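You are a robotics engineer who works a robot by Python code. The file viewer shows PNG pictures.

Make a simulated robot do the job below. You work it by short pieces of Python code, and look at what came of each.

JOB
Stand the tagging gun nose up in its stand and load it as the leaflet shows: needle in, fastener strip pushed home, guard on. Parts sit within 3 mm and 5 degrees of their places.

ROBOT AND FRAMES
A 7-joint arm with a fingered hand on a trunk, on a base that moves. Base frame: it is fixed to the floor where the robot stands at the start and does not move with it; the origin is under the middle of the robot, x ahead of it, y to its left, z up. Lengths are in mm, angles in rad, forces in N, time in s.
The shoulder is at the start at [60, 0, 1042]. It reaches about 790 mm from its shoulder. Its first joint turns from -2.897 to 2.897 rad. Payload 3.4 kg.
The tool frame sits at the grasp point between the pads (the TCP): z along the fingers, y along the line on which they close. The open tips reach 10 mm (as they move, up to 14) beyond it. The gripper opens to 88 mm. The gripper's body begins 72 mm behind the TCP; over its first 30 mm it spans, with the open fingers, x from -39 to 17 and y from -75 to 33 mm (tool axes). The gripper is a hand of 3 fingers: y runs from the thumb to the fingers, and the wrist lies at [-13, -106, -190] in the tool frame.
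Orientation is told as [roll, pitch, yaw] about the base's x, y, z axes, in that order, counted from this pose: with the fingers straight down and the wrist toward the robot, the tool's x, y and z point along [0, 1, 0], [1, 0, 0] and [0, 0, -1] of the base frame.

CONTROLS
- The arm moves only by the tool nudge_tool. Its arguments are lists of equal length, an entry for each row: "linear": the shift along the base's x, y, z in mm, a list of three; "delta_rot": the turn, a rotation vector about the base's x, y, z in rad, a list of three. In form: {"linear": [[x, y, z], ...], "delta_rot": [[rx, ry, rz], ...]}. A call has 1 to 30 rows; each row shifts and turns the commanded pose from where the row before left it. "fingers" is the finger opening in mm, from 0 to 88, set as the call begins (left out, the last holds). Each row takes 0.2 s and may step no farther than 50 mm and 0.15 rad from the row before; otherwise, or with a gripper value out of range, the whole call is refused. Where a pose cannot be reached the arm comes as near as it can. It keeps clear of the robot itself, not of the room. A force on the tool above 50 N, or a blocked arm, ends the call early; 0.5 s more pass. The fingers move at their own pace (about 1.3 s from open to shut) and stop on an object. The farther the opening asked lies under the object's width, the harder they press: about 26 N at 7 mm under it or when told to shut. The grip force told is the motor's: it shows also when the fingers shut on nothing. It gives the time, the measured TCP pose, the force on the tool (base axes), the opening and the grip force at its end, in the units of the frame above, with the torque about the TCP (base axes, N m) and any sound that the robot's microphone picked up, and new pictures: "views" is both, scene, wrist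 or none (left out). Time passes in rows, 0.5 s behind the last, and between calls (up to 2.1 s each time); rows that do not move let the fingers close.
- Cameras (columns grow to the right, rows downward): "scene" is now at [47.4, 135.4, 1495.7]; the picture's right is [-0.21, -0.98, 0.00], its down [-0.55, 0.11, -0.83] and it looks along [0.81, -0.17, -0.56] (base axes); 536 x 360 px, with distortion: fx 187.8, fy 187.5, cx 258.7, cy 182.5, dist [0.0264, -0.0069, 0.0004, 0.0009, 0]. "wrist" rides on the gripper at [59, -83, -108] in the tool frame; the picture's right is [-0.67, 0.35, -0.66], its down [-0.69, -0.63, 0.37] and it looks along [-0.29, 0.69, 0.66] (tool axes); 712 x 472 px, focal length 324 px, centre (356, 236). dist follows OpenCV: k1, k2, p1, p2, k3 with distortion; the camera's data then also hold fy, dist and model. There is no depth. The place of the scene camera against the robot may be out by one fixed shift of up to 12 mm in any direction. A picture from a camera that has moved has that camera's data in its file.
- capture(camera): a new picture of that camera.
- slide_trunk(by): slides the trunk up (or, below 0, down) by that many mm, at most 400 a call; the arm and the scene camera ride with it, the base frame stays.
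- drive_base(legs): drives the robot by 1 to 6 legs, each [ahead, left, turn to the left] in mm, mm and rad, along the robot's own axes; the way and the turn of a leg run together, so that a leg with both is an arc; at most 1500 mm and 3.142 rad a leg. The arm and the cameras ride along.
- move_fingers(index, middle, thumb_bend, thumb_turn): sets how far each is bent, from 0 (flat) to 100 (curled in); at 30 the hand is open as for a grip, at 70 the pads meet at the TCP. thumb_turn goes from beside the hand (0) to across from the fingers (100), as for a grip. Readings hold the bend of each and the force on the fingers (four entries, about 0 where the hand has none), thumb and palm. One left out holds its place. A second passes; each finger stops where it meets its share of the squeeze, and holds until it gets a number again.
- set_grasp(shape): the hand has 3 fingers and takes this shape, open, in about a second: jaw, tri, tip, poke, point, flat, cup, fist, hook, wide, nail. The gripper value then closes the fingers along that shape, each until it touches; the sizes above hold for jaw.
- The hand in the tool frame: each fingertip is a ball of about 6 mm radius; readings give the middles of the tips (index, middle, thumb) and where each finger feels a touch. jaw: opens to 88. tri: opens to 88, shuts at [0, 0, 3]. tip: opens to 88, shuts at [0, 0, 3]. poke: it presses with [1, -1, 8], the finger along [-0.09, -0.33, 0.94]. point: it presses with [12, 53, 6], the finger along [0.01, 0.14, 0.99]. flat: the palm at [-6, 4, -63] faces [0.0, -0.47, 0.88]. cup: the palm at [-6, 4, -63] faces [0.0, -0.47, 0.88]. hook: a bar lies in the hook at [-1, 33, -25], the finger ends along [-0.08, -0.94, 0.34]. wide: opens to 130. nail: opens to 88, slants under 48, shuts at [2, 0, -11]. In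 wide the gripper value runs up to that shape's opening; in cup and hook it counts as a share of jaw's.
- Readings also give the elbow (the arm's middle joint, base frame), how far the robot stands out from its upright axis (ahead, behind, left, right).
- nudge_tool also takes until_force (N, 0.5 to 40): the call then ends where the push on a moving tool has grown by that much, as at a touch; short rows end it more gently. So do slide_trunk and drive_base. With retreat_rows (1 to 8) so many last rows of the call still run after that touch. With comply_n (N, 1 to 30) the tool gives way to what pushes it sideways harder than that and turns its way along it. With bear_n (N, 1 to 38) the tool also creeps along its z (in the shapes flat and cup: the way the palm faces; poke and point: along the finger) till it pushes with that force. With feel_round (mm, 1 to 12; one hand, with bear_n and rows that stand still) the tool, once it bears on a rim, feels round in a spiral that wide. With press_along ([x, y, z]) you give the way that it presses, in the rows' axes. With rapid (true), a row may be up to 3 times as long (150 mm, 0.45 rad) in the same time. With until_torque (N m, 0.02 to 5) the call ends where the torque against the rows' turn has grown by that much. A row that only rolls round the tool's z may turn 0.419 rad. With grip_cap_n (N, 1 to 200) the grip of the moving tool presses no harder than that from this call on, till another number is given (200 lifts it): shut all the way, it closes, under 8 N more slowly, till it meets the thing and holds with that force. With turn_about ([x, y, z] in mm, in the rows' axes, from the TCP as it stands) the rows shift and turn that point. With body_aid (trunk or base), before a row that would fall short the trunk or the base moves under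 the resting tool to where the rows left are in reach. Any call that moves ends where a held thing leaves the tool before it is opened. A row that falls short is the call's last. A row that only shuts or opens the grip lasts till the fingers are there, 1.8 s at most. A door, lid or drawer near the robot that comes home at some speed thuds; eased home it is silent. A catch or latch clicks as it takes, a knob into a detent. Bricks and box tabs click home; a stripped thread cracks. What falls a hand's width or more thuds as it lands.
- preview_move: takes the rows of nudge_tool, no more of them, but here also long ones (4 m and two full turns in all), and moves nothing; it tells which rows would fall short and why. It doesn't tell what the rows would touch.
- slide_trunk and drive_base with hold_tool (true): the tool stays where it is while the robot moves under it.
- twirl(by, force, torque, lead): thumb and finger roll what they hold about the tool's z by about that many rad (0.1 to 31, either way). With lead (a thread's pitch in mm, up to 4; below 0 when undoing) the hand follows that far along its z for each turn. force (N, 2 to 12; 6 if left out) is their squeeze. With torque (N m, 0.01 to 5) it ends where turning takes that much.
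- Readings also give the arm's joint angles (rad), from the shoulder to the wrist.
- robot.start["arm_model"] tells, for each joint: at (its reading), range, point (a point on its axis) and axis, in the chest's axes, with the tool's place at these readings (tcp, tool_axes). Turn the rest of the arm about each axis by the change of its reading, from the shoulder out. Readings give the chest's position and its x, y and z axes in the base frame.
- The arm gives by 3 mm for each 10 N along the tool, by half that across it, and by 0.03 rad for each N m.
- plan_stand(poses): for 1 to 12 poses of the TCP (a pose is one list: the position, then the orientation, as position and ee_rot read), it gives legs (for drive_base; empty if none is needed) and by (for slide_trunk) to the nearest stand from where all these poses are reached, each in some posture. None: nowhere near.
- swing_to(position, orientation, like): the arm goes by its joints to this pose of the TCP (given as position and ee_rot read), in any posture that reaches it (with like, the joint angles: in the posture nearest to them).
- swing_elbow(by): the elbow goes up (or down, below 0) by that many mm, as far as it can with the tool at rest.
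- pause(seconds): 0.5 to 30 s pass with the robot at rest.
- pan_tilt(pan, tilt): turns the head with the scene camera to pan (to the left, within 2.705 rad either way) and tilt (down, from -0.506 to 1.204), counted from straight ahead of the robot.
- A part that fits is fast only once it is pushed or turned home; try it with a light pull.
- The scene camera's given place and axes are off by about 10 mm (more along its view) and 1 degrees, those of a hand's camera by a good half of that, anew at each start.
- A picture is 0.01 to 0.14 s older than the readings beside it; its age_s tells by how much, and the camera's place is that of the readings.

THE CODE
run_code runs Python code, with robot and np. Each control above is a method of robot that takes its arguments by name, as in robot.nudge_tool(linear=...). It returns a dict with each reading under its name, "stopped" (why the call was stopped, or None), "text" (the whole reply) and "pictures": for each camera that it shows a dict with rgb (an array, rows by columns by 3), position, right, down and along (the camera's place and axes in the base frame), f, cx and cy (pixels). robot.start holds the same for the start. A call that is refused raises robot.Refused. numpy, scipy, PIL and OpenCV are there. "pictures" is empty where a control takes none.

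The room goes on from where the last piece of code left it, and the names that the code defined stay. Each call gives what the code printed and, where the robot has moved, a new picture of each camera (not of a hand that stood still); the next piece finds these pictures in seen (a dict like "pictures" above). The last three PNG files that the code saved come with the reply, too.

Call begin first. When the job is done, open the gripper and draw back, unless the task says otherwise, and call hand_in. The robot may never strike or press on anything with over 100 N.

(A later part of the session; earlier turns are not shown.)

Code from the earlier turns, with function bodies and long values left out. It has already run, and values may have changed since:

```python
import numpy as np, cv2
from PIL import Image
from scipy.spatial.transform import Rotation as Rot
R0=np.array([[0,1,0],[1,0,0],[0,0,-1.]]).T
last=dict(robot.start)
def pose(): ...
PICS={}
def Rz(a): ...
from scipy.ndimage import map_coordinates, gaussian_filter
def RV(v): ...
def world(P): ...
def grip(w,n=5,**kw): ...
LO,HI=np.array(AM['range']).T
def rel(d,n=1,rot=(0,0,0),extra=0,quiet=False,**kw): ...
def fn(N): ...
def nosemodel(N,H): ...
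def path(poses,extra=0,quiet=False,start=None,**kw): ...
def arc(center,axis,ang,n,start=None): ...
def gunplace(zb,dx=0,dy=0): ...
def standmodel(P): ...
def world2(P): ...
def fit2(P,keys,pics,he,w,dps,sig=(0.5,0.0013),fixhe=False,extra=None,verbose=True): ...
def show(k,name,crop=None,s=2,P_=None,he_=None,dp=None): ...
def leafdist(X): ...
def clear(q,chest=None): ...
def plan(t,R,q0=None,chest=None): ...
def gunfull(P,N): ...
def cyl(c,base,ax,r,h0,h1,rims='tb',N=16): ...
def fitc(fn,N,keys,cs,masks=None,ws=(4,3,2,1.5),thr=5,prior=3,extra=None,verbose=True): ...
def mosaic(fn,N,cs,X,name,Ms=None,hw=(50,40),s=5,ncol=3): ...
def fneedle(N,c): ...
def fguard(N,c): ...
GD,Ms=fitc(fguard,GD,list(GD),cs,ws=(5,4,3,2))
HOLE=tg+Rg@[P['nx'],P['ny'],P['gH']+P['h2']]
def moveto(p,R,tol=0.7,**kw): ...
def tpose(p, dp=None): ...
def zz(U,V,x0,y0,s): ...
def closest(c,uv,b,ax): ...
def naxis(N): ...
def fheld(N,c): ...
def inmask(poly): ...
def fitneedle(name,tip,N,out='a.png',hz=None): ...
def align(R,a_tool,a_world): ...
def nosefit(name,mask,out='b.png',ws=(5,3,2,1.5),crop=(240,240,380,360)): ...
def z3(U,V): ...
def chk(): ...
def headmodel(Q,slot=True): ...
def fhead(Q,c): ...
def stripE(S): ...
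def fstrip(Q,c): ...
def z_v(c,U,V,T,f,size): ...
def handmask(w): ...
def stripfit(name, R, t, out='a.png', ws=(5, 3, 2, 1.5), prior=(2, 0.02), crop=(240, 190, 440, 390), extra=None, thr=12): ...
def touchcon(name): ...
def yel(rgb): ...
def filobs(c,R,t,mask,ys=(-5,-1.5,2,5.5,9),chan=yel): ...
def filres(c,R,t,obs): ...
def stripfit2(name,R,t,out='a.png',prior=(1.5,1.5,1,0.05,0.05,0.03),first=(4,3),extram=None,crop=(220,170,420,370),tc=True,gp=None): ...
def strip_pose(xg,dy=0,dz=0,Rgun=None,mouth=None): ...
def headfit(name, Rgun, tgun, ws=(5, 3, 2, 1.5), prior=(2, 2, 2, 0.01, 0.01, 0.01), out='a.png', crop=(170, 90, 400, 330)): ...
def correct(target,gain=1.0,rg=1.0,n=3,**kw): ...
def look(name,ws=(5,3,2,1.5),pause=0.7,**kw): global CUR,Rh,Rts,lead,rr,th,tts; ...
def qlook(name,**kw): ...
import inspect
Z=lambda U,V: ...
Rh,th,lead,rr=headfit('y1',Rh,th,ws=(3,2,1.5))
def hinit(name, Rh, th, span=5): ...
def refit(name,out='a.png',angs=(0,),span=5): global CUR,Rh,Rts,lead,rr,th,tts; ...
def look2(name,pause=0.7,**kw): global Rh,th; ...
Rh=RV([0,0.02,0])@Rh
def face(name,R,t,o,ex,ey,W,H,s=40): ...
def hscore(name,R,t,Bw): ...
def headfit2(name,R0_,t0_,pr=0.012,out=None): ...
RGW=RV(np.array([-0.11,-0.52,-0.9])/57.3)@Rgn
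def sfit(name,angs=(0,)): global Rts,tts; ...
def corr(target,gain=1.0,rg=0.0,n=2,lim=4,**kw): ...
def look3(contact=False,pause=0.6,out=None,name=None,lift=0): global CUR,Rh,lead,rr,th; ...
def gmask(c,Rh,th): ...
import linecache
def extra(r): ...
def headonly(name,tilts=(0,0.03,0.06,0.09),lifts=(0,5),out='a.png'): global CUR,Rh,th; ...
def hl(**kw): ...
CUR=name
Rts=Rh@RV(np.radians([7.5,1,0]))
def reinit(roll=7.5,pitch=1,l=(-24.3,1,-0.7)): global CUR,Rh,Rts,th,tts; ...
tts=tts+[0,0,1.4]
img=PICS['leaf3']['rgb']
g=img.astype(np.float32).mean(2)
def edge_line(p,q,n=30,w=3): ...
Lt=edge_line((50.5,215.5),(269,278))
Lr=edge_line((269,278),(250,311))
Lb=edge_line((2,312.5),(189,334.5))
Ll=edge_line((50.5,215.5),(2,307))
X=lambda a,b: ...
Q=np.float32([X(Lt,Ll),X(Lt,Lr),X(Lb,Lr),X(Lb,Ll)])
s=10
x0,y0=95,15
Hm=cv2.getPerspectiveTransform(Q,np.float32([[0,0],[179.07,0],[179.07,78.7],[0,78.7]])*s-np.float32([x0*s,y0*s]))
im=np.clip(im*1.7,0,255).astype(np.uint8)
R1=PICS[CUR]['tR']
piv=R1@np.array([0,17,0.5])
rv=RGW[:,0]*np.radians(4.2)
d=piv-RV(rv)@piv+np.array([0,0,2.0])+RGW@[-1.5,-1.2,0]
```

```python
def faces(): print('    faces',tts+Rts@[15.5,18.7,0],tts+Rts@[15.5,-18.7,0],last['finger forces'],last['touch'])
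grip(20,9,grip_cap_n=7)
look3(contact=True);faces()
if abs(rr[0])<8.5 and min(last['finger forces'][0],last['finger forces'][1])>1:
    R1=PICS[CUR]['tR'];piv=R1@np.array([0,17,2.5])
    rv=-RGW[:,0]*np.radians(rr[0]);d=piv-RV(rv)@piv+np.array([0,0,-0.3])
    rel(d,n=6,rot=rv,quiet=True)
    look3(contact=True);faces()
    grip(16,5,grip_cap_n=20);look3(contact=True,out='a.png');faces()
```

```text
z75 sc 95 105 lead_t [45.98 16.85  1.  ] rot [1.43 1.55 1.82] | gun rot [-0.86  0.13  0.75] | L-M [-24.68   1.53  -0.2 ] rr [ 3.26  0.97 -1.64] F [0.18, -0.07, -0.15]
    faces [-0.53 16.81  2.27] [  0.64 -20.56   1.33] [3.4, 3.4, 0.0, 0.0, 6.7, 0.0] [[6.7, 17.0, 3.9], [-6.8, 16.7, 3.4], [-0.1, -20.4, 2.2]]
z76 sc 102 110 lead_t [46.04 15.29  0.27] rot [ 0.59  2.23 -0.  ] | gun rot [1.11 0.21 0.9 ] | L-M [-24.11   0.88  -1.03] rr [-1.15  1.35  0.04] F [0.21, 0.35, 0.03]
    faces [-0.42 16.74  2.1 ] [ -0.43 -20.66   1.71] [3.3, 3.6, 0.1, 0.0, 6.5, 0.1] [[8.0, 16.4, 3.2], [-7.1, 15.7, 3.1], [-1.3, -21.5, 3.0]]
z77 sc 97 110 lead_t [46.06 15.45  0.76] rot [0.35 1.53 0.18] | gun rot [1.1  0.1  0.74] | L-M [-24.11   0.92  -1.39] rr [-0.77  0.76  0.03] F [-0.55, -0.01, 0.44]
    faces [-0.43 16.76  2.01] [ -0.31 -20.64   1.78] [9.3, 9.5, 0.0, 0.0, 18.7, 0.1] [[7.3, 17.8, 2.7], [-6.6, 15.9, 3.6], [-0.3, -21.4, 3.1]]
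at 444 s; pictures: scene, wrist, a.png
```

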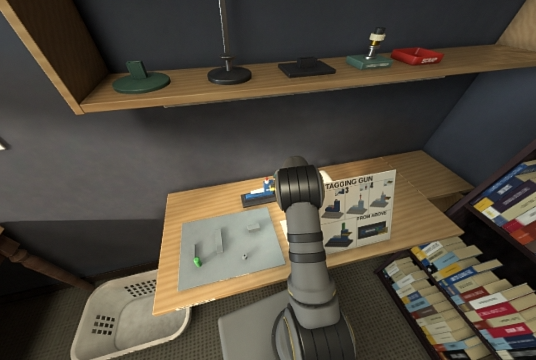

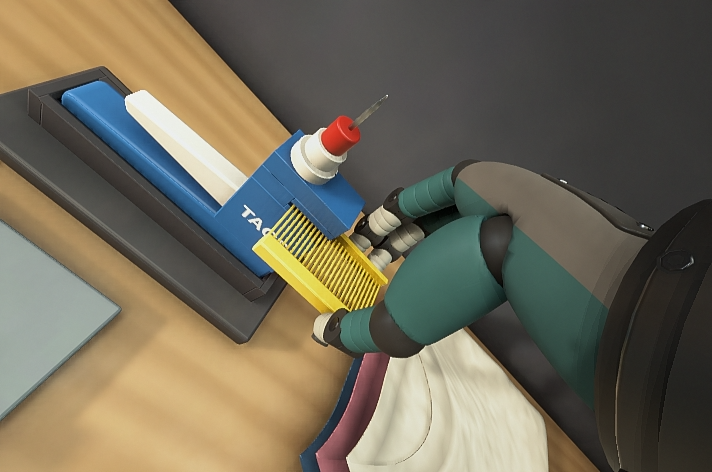

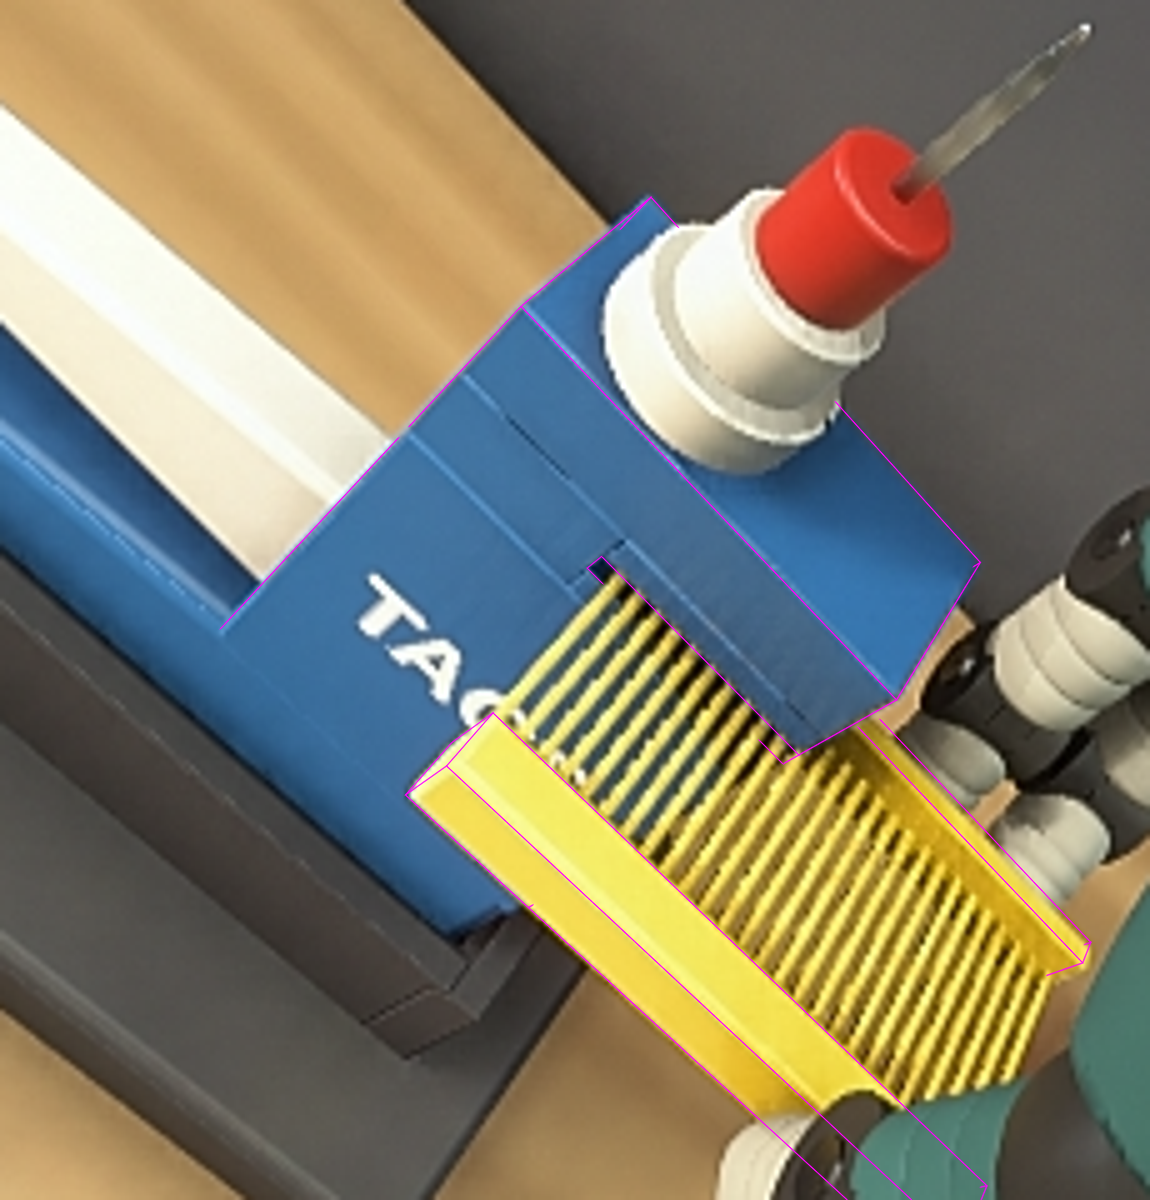

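```python
rel(RGW@[0,1.3,0.3],n=2,quiet=True);look3(contact=True);faces()
TOT=np.zeros(3)
for i in range(8):
    F=np.array(last['mean force'])
    d=np.array([-1.1,0,-0.55 if F[1]<-0.8 else 0]);TOT+=d
    r=rel(RGW@d,n=1,quiet=True);e=extra(r)
    look3(contact=True,pause=0.5,out='a.png');faces()
    tilt=Rot.from_matrix(RGW.T@PICS[CUR]['tR']@Rh).as_rotvec()[1]*57.3
    zf=min((tts+Rts@[15.5,18.7,0])[2],(tts+Rts@[15.5,-18.7,0])[2])
    if last['mean force'][1]<-9.5 or tilt<-1.8 or e or zf<0.6: print('stop',e,tilt,zf);break
print(TOT)
```

```text
z78 sc 97 97 lead_t [46.23 17.08  0.74] rot [0.58 1.58 1.75] | gun rot [0.75 0.27 1.01] | L-M [-24.25   1.37  -1.13] rr [-0.64  0.63 -1.82] F [0.49, -0.42, 0.03]
    faces [-0.28 17.11  2.03] [  0.86 -20.27   1.64] [10.5, 9.9, 0.0, 0.0, 20.2, 0.0] [[8.2, 16.7, 4.0], [-7.8, 16.8, 3.7], [1.4, -21.2, 2.1]]
z79 sc 95 97 lead_t [46.41 16.71  0.86] rot [0.47 1.29 1.52] | gun rot [0.37 0.14 0.85] | L-M [-24.79   1.44  -1.2 ] rr [-0.15  0.47 -1.42] F [0.44, -0.93, -0.11]
    faces [-0.1  16.93  1.91] [  0.88 -20.46   1.6 ] [10.8, 9.5, 0.1, 0.0, 20.0, 0.1] [[9.0, 16.7, 3.8], [-6.8, 16.1, 3.6], [1.0, -21.1, 2.6]]
z80 sc 95 101 lead_t [46.38 16.5   0.64] rot [0.36 1.61 1.21] | gun rot [0.44 0.18 1.02] | L-M [-24.76   1.25  -1.05] rr [-0.13  0.75 -1.34] F [-0.06, -2.5, 0.45]
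    faces [-0.12 16.97  1.95] [  0.66 -20.42   1.7 ] [10.9, 9.6, 0.0, 0.0, 20.2, 0.0] [[9.9, 17.3, 3.9], [-7.7, 15.9, 2.4], [0.8, -21.1, 2.9]]
z81 sc 91 101 lead_t [46.15 16.62  0.29] rot [0.12 1.77 1.38] | gun rot [0.53 0.21 0.92] | L-M [-24.67   1.26  -0.92] rr [ 0.04  0.82 -1.4 ] F [0.1, -3.11, 1.64]
    faces [-0.35 16.95  1.73] [  0.55 -20.43   1.64] [11.1, 9.6, 0.0, 0.0, 20.2, 0.1] [[9.2, 17.6, 3.4], [-7.3, 16.5, 2.8], [-0.1, -20.7, 2.3]]
z82 sc 97 105 lead_t [45.66 16.81  0.32] rot [0.39 1.82 1.62] | gun rot [0.57 0.07 1.  ] | L-M [-24.64   1.42  -1.29] rr [-0.15  0.84 -1.79] F [-0.13, -5.55, 2.18]
    faces [-0.84 16.94  1.8 ] [  0.21 -20.44   1.53] [11.6, 9.3, 0.0, 0.0, 20.1, 0.0] [[9.1, 17.2, 3.9], [-7.8, 16.8, 2.3], [-0.1, -21.0, 2.1]]
z83 sc 90 99 lead_t [45.32 17.08  0.58] rot [0.7  1.85 1.87] | gun rot [0.06 0.2  1.19] | L-M [-24.6    1.47  -1.38] rr [ 0.05  0.75 -2.23] F [-0.25, -6.17, 2.39]
    faces [-1.17 17.    2.09] [  0.04 -20.37   1.61] [11.5, 9.2, 0.0, 0.1, 20.3, 0.0] [[8.3, 17.4, 3.8], [-7.9, 16.3, 3.5], [0.3, -20.8, 2.6]]
z84 sc 91 104 lead_t [44.46 17.17 -1.67] rot [-0.35  3.73  2.36] | gun rot [0.01 0.1  1.11] | L-M [-24.62   1.6   -0.21] rr [ 1.17  2.62 -2.61] F [-0.58, -6.95, 2.51]
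    faces [-1.96 16.72  1.36] [ -0.41 -20.65   1.54] [11.8, 9.1, 0.0, 0.0, 20.6, 0.0] [[7.8, 17.6, 2.4], [-8.2, 16.1, 3.2], [-0.3, -20.4, 1.8]]
z85 sc 90 102 lead_t [44.19 17.26 -1.7 ] rot [-0.23  3.77  2.44] | gun rot [0.19 0.13 1.14] | L-M [-24.52   1.66  -0.37] rr [ 0.92  2.56 -2.91] F [-0.8, -7.85, 3.86]
    faces [-2.23 16.74  1.35] [ -0.63 -20.63   1.45] [11.9, 9.3, 0.0, 0.0, 20.7, 0.1] [[7.3, 16.6, 2.7], [-7.4, 16.1, 3.2], [-0.4, -20.4, 2.0]]
z86 sc 89 103 lead_t [43.69 16.97 -2.13] rot [-0.21  4.09  2.29] | gun rot [0.   0.23 1.31] | L-M [-24.44   1.8   -0.2 ] rr [ 1.16  2.84 -2.97] F [-1.05, -9.15, 4.6]
    faces [-2.72 16.57  1.19] [ -1.22 -20.8    1.27] [12.0, 9.2, 0.1, 0.0, 20.6, 0.0] [[6.9, 17.0, 2.8], [-7.6, 15.9, 3.0], [-1.0, -20.8, 2.6]]
[-8.8   0.   -3.85]
at 454 s; pictures: scene, wrist, a.png
```

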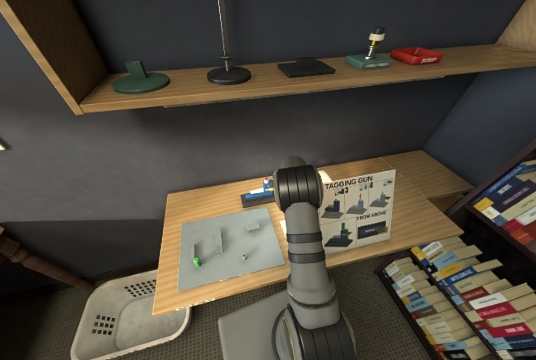

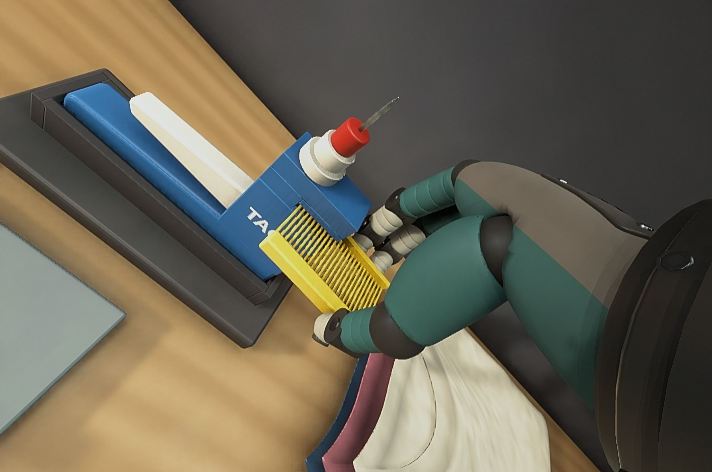

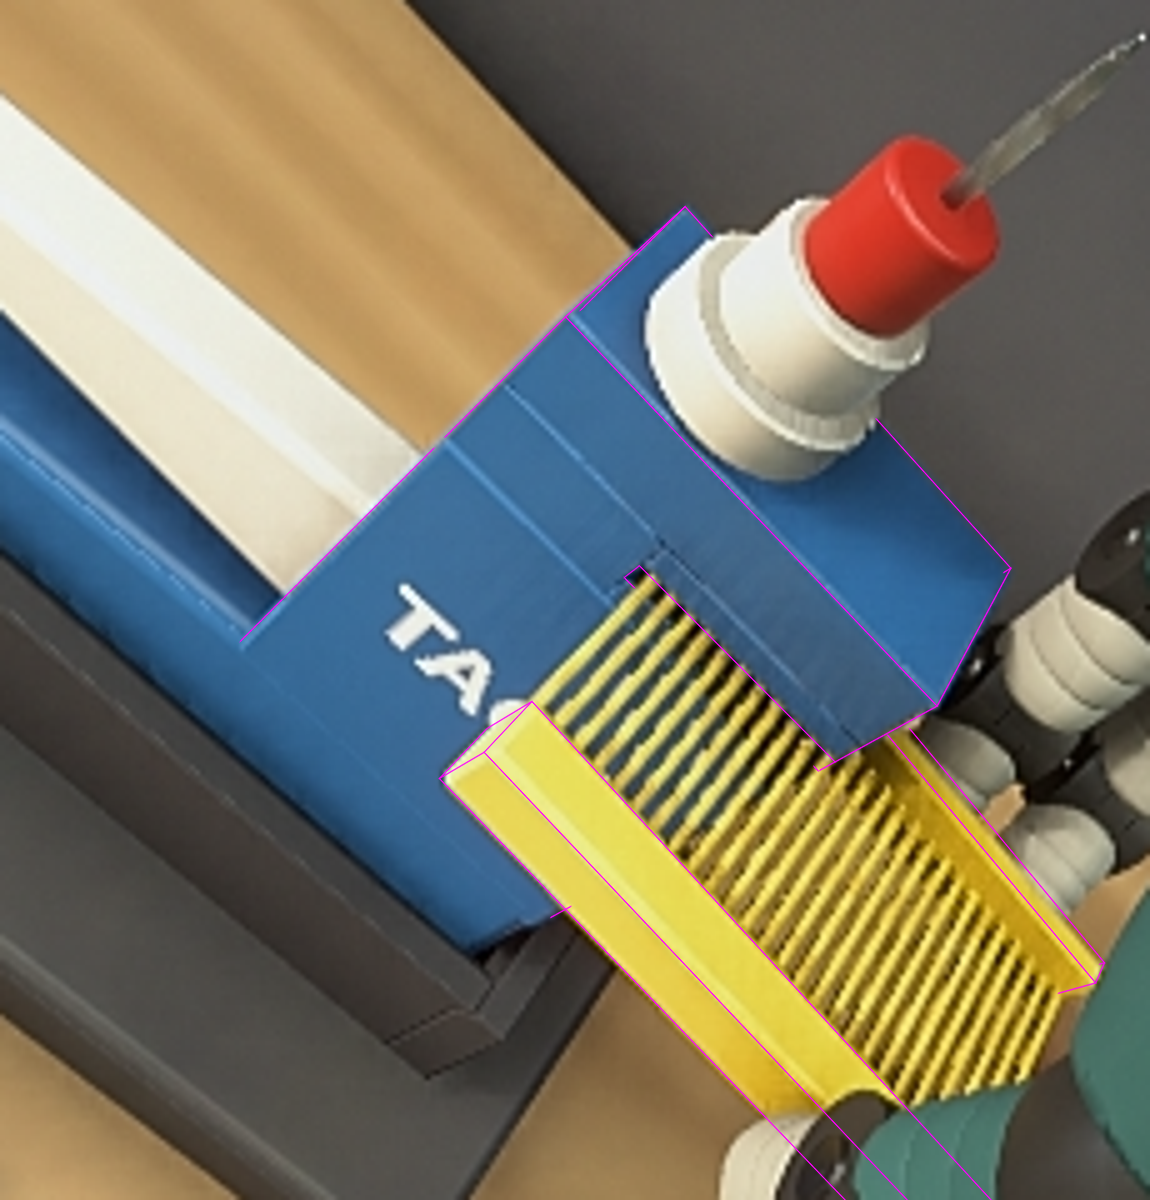

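```python
for i in range(5):
    d=np.array([-1.0,0,-0.25]);TOT+=d
    r=rel(RGW@d,n=1,quiet=True);e=extra(r)
    look3(contact=True,pause=0.5,out='a.png');faces()
    tilt=Rot.from_matrix(RGW.T@PICS[CUR]['tR']@Rh).as_rotvec()[1]*57.3
    zf=min((tts+Rts@[15.5,18.7,0])[2],(tts+Rts@[15.5,-18.7,0])[2])
    if last['mean force'][1]<-12.5 or tilt<-1.0 or e or zf<0.5: print('stop',e,tilt,zf);break
print(TOT)
d=-TOT*0.6;TOT+=d
rel(RGW@d,n=6,quiet=True);look3(contact=True,out='b.png');faces()
```

```text
z87 sc 90 122 lead_t [43.64 16.9  -2.24] rot [-0.24  4.15  2.25] | gun rot [-0.03  0.42  1.95] | L-M [-24.45   2.07  -0.36] rr [ 1.24  2.71 -3.56] F [-1.2, -9.24, 4.08]
    faces [-2.76 16.54  1.13] [ -1.29 -20.83   1.23] [12.0, 9.3, 0.0, 0.0, 20.6, 0.0] [[7.1, 16.8, 2.8], [-7.4, 15.7, 3.2], [-1.2, -20.9, 2.2]]
z88 sc 87 116 lead_t [43.34 16.82 -2.29] rot [-0.31  4.14  2.16] | gun rot [0.03 0.37 1.81] | L-M [-24.46   1.92  -0.25] rr [ 1.24  2.74 -3.45] F [-1.03, -11.65, 4.21]
    faces [-3.06 16.53  1.06] [ -1.64 -20.85   1.21] [12.2, 9.4, 0.0, 0.0, 20.4, 0.1] [[6.5, 16.7, 2.4], [-9.2, 15.7, 3.0], [-0.7, -21.1, 2.2]]
z89 sc 91 125 lead_t [43.06 16.76 -2.23] rot [-0.27  4.05  2.08] | gun rot [-0.16  0.14  1.8 ] | L-M [-24.43   1.96  -0.3 ] rr [ 1.34  2.77 -3.42] F [-1.31, -12.0, 4.69]
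    faces [-3.34 16.54  1.06] [ -1.98 -20.84   1.19] [12.0, 9.3, 0.1, 0.1, 20.6, 0.0] [[7.4, 16.8, 3.4], [-9.0, 16.3, 3.0], [-1.2, -20.8, 2.4]]
z90 sc 89 132 lead_t [42.77 16.81 -2.27] rot [-0.24  4.11  2.09] | gun rot [0.1  0.1  1.71] | L-M [-24.41   2.02  -0.49] rr [ 1.1   2.8  -3.28] F [-0.81, -12.94, 5.52]
    faces [-3.63 16.58  1.06] [ -2.27 -20.8    1.17] [12.3, 9.3, 0.0, 0.0, 20.6, 0.1] [[5.5, 17.2, 3.3], [-8.3, 16.2, 2.9], [-2.2, -22.0, 2.5]]
stop {} 0.1048326717292804 1.0591395438209728
[-12.8    0.    -4.85]
z91 sc 92 104 lead_t [44.53 16.65 -2.07] rot [-0.52  4.13  1.98] | gun rot [0.41 0.15 1.12] | L-M [-24.6    1.45   0.23] rr [ 0.75  3.19 -2.26] F [-0.09, -3.7, 1.31]
    faces [-1.88 16.51  1.28] [ -0.57 -20.86   1.57] [11.6, 9.0, 0.0, 0.1, 19.6, 0.1] [[6.7, 16.6, 3.3], [-7.9, 16.3, 3.6], [-0.1, -21.0, 1.8]]
at 460 s; pictures: scene, wrist, a.png, b.png
```

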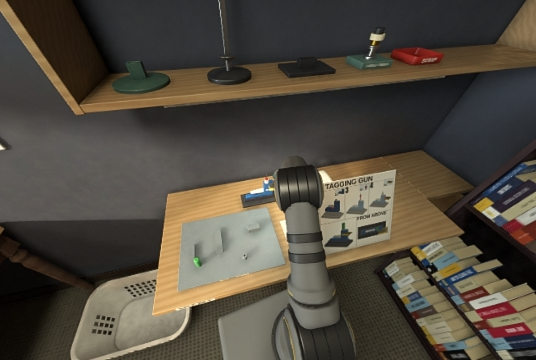

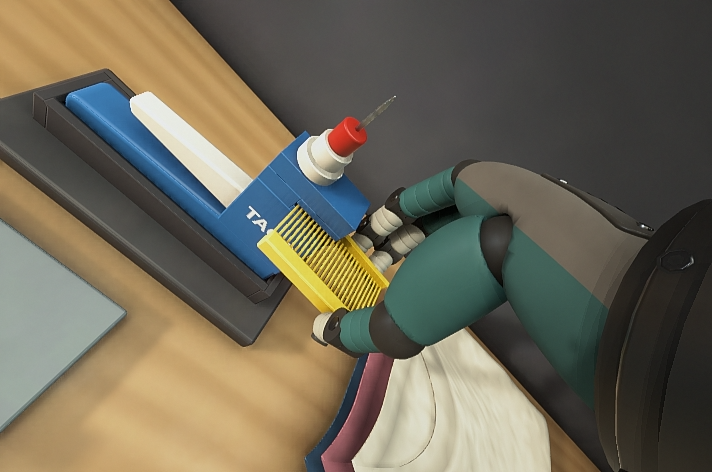

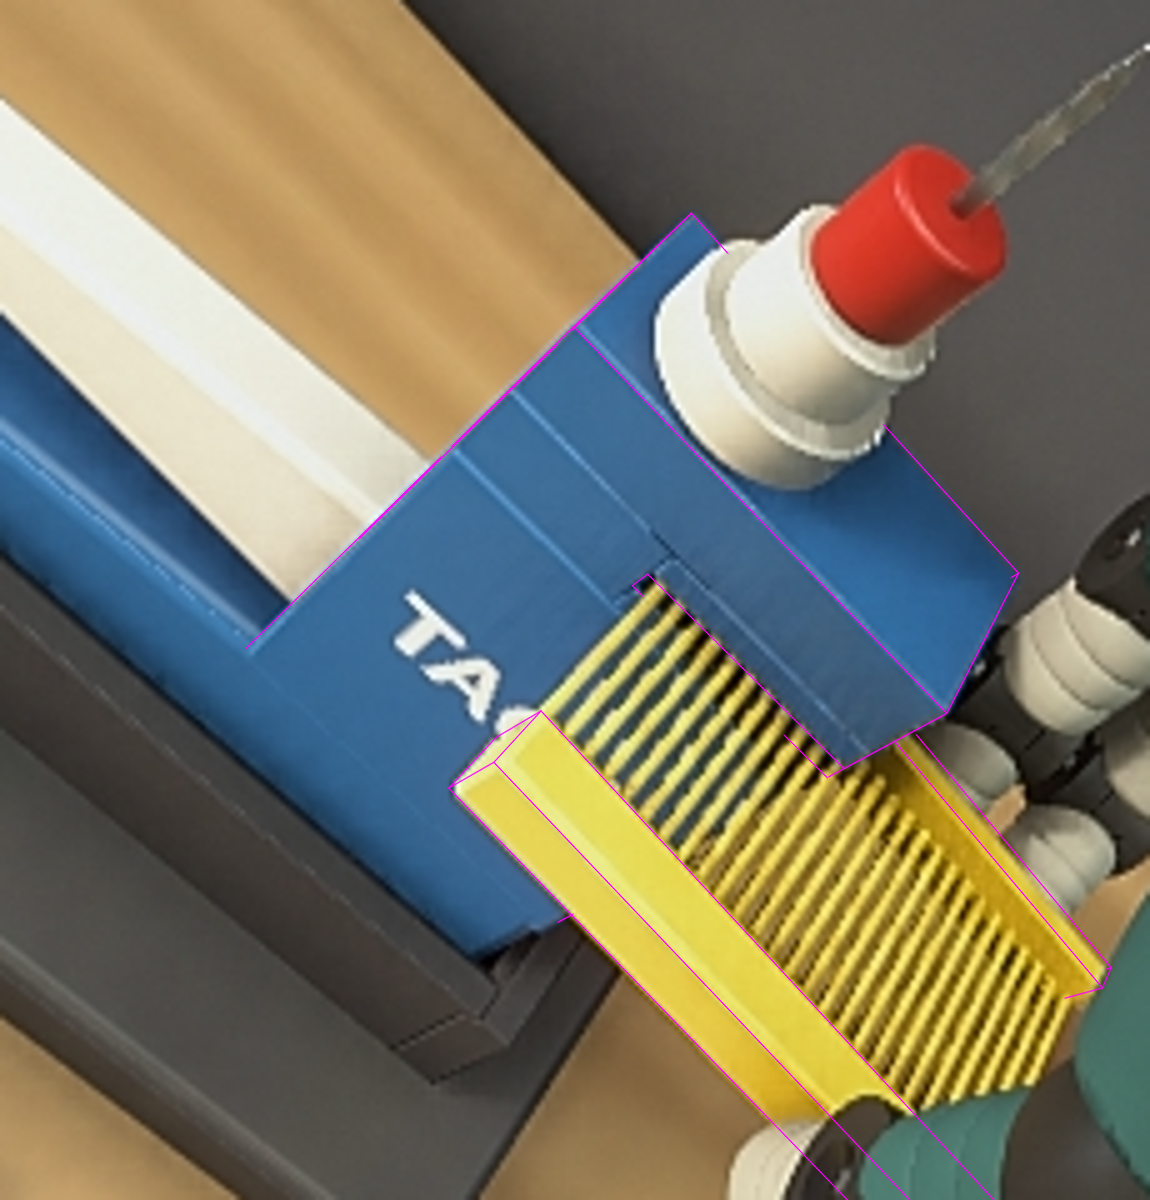

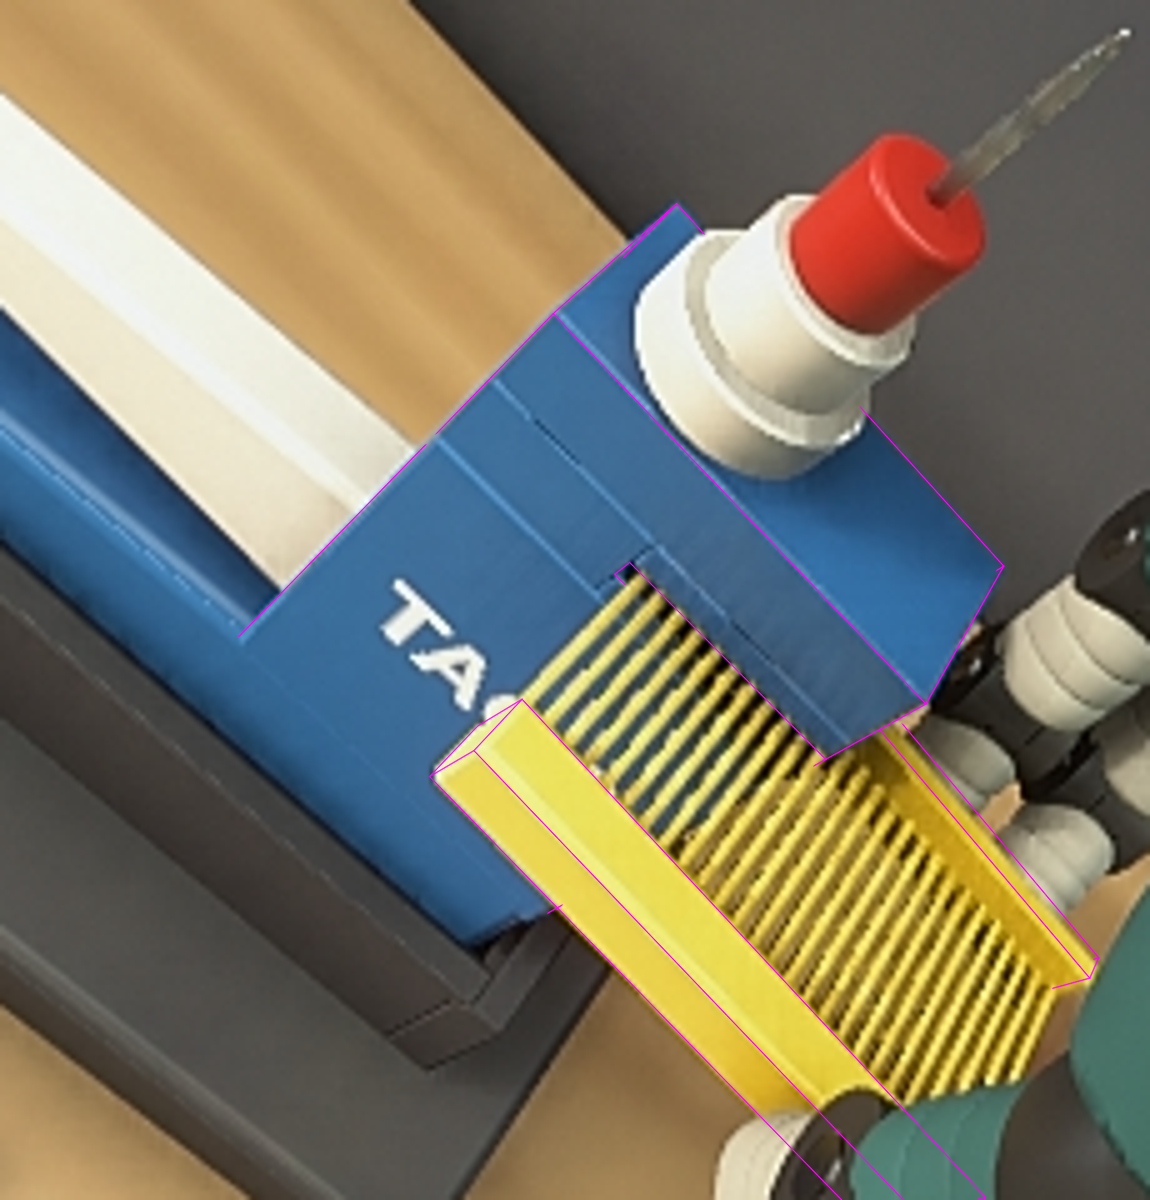

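```python
for i in range(6):
    F=np.array(last['mean force'])
    if F[1]>-1.1 and F[2]<0.6: break
    d=np.array([min(1.2,max(0,(-F[1]-0.6)*0.5)),0,min(0.8,max(0,F[2]*0.5))])
    rel(RGW@d,n=1,quiet=True);look3(contact=True,pause=0.5);faces()
grip(20,5,grip_cap_n=3.0);look3(contact=True)
grip(46,6);look3(contact=True,out='a.png');print(last['finger forces'])
```

```text
z92 sc 93 103 lead_t [44.89 16.88 -0.93] rot [0.1  3.23 2.22] | gun rot [0.43 0.03 1.11] | L-M [-24.57   1.65  -0.45] rr [ 0.11  2.52 -2.38] F [0.43, -1.91, 0.26]
    faces [-1.56 16.53  1.7 ] [ -0.11 -20.85   1.59] [11.4, 8.9, 0.0, 0.0, 19.5, 0.0] [[7.7, 16.5, 3.0], [-8.5, 15.7, 2.4], [0.8, -21.1, 2.4]]
z93 sc 92 104 lead_t [44.98 16.71 -0.86] rot [0.18 3.19 2.02] | gun rot [0.5  0.12 1.04] | L-M [-24.5    1.65  -0.58] rr [-0.05  2.39 -2.11] F [0.72, -1.4, -0.23]
    faces [-1.47 16.53  1.73] [ -0.16 -20.85   1.57] [11.1, 9.3, 0.0, 0.0, 19.9, 0.1] [[6.7, 16.4, 2.6], [-7.3, 15.8, 3.0], [-0.3, -21.2, 3.1]]
z94 sc 95 104 lead_t [45.01 16.56 -1.07] rot [0.13 3.39 1.9 ] | gun rot [0.52 0.12 1.11] | L-M [-24.54   1.59  -0.4 ] rr [-0.02  2.59 -2.05] F [0.46, -1.95, 0.48]
    faces [-1.43 16.47  1.68] [ -0.19 -20.91   1.56] [11.0, 9.1, 0.0, 0.0, 19.7, 0.1] [[7.6, 16.3, 2.9], [-8.3, 16.0, 3.0], [-0.4, -21.5, 2.0]]
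z95 sc 93 101 lead_t [45.45 16.18 -1.32] rot [-0.1   3.56  1.37] | gun rot [0.81 0.23 1.25] | L-M [-24.6    1.55  -0.38] rr [-0.07  2.65 -1.68] F [0.38, -0.59, 0.68]
    faces [-0.99 16.53  1.57] [ -0.09 -20.86   1.61] [10.6, 9.4, 0.0, 0.0, 19.7, 0.1] [[7.1, 16.3, 3.4], [-7.8, 15.9, 2.8], [-0.4, -20.6, 2.1]]
z96 sc 94 99 lead_t [45.35 16.34  0.23] rot [0.52 2.11 1.54] | gun rot [0.88 0.1  1.13] | L-M [-24.51   1.61  -1.27] rr [-0.83  1.21 -1.73] F [0.13, -0.38, 0.16]
    faces [-1.14 16.53  1.95] [ -0.14 -20.85   1.59] [10.5, 9.5, 0.0, 0.1, 19.8, 0.0] [[7.8, 17.4, 3.0], [-7.1, 15.5, 2.8], [-0.2, -21.1, 1.9]]
z97 sc 103 100 lead_t [45.48 15.77  0.14] rot [-0.3  2.3  1.8] | gun rot [1.17 0.16 1.01] | L-M [-24.57   1.68  -1.24] rr [-0.29  1.46 -1.87] F [-0.07, -0.74, 0.14]
z98 sc 107 101 lead_t [45.06 18.14  0.33] rot [-7.36  1.68 -0.01] | gun rot [0.17 0.28 0.8 ] | L-M [-24.34   0.89  -0.82] rr [7.75 0.73 0.22] F [0.21, 0.0, -0.09]
[0.0, 0.0, 0.0, 0.0, 0.0, 0.0]
at 469 s; pictures: scene, wrist, a.png
```

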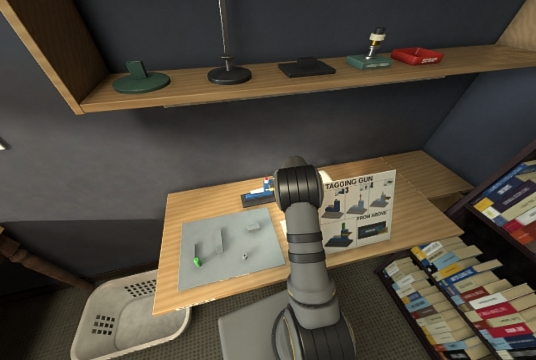

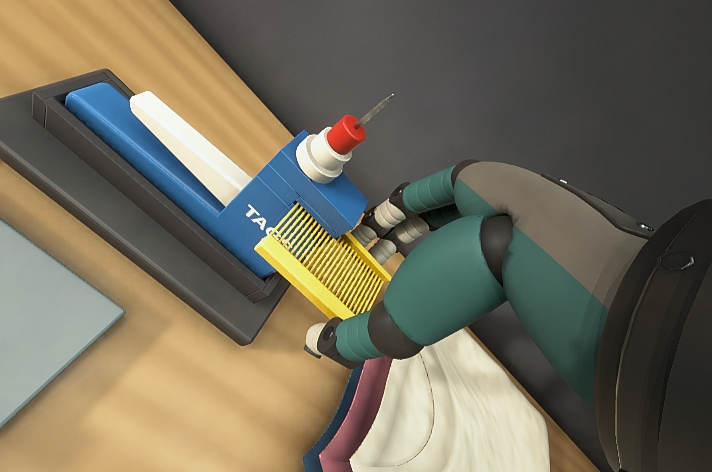

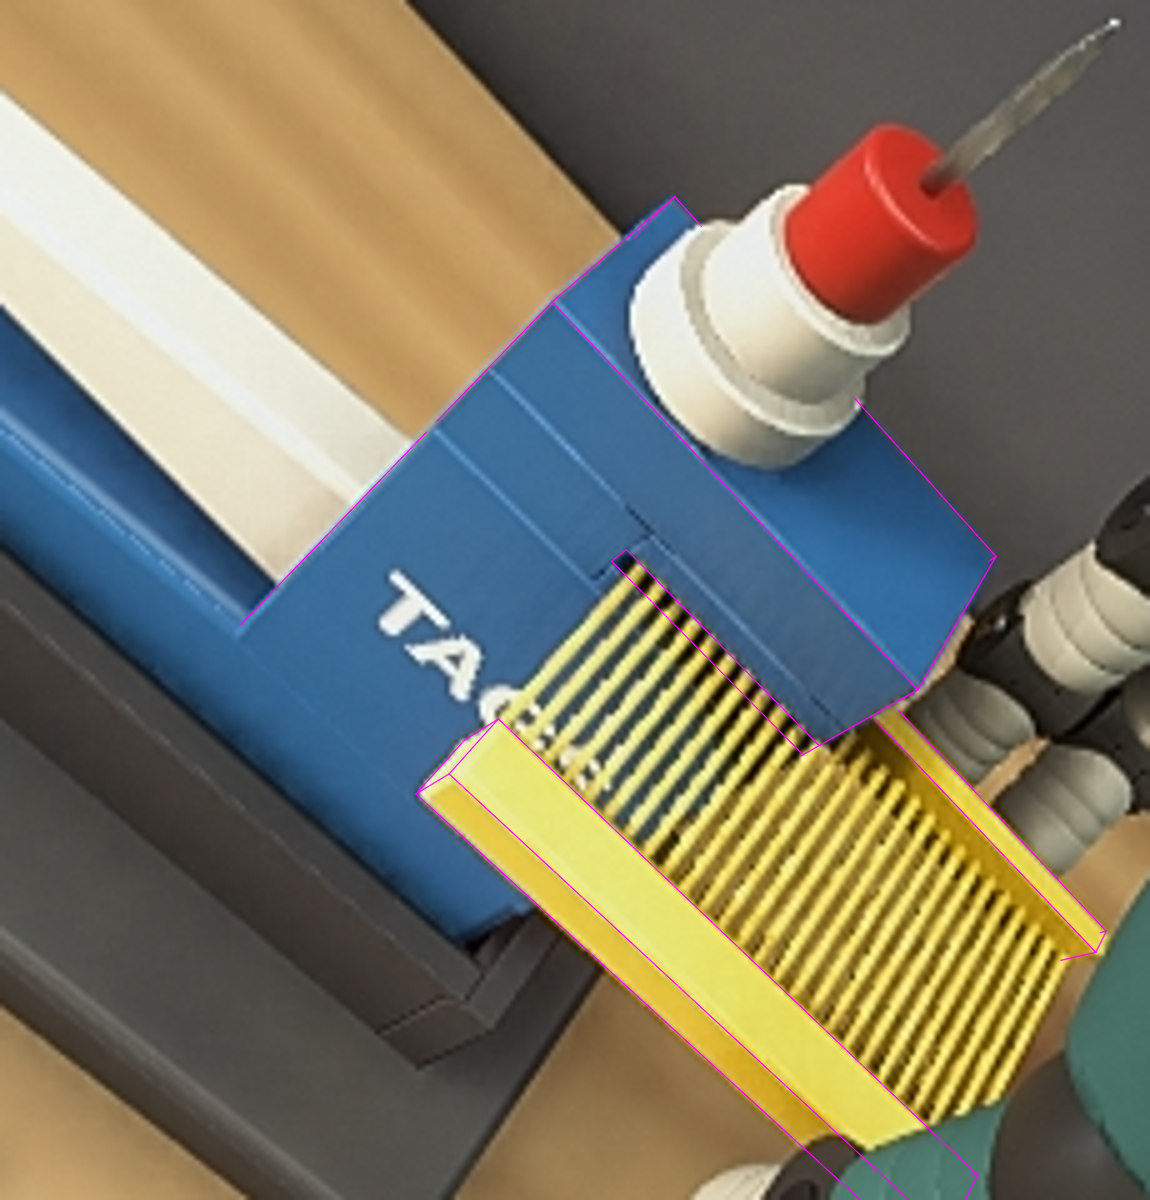

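```python
grip(60,3,grip_cap_n=10)
rel(RGW@[3,0,20],n=5,until_force=2)
reinit(l=(-24.3,1,-0.7))
rel([0,0,85],n=6,until_force=4);chk()
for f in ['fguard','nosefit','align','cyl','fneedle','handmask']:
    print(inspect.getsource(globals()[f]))
print(GD,HOLE)
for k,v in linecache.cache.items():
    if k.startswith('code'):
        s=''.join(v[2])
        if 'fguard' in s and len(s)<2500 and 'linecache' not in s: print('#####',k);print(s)
```

```text
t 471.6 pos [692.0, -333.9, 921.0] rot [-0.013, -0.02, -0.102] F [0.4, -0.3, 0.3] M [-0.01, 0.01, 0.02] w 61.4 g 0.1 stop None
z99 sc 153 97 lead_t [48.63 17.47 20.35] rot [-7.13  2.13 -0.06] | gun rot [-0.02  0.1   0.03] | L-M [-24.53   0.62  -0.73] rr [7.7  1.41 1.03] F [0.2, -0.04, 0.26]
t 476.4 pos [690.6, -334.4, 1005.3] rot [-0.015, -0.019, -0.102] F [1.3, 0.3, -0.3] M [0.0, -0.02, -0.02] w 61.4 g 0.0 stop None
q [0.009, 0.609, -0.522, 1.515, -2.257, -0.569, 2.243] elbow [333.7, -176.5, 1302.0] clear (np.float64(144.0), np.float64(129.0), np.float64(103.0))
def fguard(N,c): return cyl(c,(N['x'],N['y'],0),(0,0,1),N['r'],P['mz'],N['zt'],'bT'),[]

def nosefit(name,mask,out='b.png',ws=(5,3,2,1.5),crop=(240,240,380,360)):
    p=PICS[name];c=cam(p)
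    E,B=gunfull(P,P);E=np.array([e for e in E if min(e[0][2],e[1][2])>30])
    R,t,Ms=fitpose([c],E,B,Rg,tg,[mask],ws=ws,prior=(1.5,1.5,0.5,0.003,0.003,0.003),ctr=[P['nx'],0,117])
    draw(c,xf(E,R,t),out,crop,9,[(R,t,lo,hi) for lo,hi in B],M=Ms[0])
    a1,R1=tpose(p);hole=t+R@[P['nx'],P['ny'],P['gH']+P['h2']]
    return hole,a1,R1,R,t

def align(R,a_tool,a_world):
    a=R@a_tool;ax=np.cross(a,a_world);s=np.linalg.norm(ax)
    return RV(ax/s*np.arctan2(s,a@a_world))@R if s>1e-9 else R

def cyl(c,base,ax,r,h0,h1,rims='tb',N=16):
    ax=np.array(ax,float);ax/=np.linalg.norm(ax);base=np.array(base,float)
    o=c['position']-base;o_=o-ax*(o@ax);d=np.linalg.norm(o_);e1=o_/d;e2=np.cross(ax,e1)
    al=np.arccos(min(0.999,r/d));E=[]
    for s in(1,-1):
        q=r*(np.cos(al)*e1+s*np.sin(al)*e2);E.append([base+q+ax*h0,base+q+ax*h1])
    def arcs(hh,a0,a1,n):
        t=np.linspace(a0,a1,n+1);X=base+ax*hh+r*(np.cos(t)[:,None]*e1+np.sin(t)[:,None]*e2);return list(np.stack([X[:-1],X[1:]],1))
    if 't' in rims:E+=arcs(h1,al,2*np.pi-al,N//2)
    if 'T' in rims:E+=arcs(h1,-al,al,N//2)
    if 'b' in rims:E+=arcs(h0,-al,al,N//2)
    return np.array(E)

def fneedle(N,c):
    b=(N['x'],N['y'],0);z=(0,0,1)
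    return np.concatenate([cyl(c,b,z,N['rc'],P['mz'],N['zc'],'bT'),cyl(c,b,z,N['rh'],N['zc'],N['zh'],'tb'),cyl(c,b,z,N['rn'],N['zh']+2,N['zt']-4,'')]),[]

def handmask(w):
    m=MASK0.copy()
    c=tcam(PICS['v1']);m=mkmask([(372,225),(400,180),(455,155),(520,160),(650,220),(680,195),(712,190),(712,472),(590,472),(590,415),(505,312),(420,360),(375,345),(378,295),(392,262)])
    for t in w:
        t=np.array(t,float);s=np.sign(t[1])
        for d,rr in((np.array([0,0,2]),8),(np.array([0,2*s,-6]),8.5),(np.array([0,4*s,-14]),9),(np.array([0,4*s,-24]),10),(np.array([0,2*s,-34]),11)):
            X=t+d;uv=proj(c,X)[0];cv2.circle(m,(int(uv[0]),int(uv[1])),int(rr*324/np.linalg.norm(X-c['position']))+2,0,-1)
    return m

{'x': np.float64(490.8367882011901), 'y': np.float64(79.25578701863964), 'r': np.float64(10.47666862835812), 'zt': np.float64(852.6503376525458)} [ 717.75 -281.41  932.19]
at 476 s; pictures: scene, wrist, a.png
```

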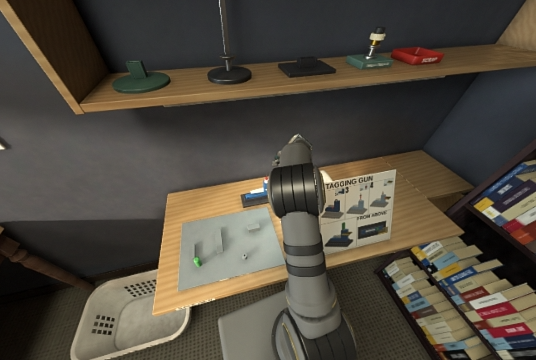

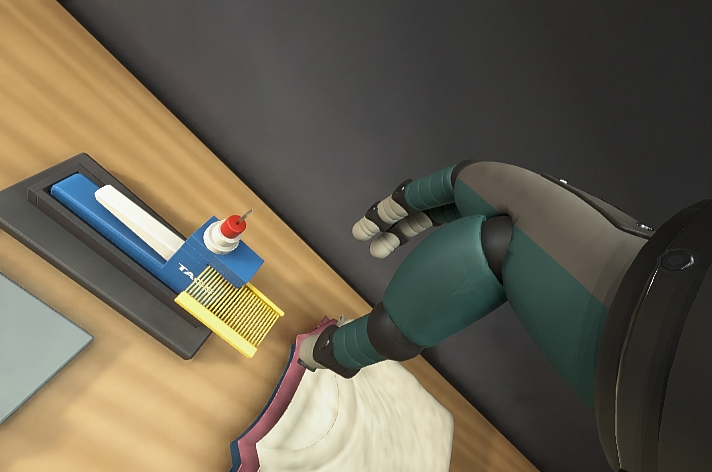

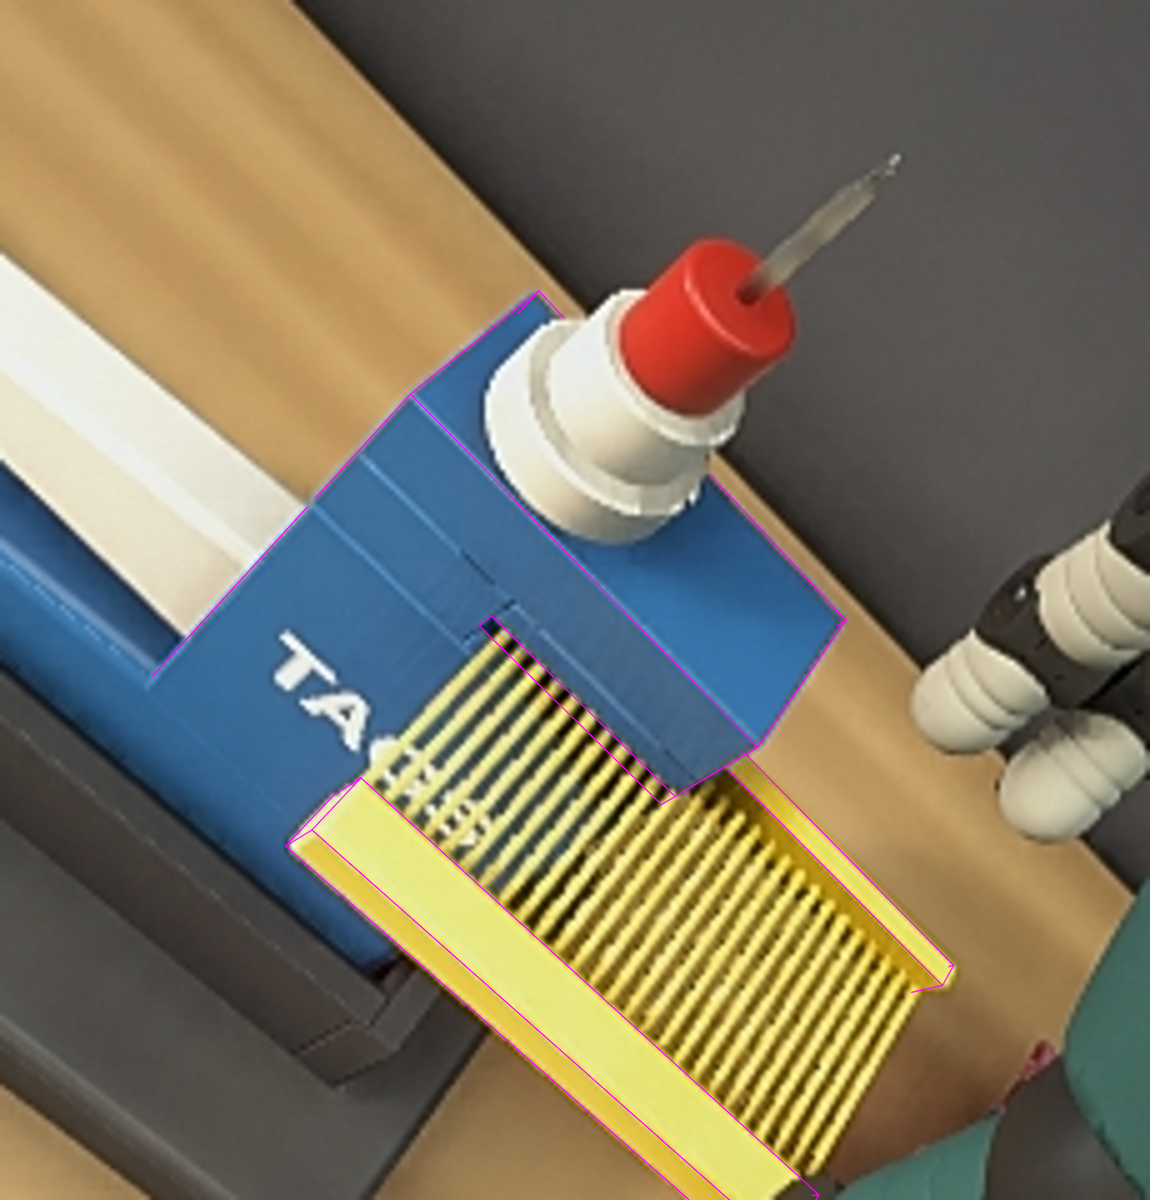

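```python
RV_=Rz(-0.1)@R0
p0,Rc_=pose()
W=[np.array([680,-200,1010.]),np.array([560,0,980.]),np.array([490.8,79.3,900.]),np.array([490.8,79.3,842.])]
L=[];D=[];pp=p0
for i,w in enumerate(W):
    L.append(list(map(float,w-pp)));D.append(list(map(float,Rot.from_matrix(RV_@Rc_.T).as_rotvec())) if i==0 else [0,0,0]);pp=w
print(robot.preview_move(linear=L,delta_rot=D)['text'])
q=None
for w in W: q=plan(w,RV_,q)
print(LO,HI)
```

```text
would fall short: row 3, 4 (row 3: joint 7 at its end (1 is at the shoulder); short by 22.0 mm and 0.0 rad; another posture of the arm reaches the last pose; with body_aid the robot looks for a place from which the rows are in reach)
fingertips at the last pose, as now bent (base frame): [[527.0, 83.0, 839.0], [527.0, 69.0, 839.0], [456.0, 83.0, 839.0]]
t [ 680. -200. 1010.] q [-0.45  0.48 -0.69  1.72 -2.44 -0.45  2.62] err 0.0 elbow [ 301. -114. 1324.] wrist [ 573. -202. 1200.] leaflet clearance (np.float64(169.0), np.float64(146.0), np.float64(181.0))
t [560.   0. 980.] q [-1.71  0.71 -1.43  2.14 -2.21 -0.42  3.  ] err 0.0 elbow [ 170.   19. 1300.] wrist [ 453.   -2. 1170.] leaflet clearance (np.float64(311.0), np.float64(277.0), np.float64(355.0))
t [491.  79. 900.] q [-2.02  1.35 -1.44  2.21 -1.57 -0.7   3.  ] err 7.5 elbow [  81.   88. 1158.] wrist [ 385.   69. 1089.] leaflet clearance (np.float64(375.0), np.float64(344.0), np.float64(423.0))
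t [491.  79. 842.] q [-1.94  1.32 -1.22  2.16 -1.5  -0.5   3.  ] err 0.0 elbow [  99.   93. 1159.] wrist [ 384.   77. 1032.] leaflet clearance (np.float64(371.0), np.float64(347.0), np.float64(423.0))
[-2.86 -1.47 -2.57  0.03 -2.86 -2.01 -3.  ] [2.86 2.06 2.57 2.57 2.86 2.01 3.  ]
at 476 s; pictures: scene, wrist
```

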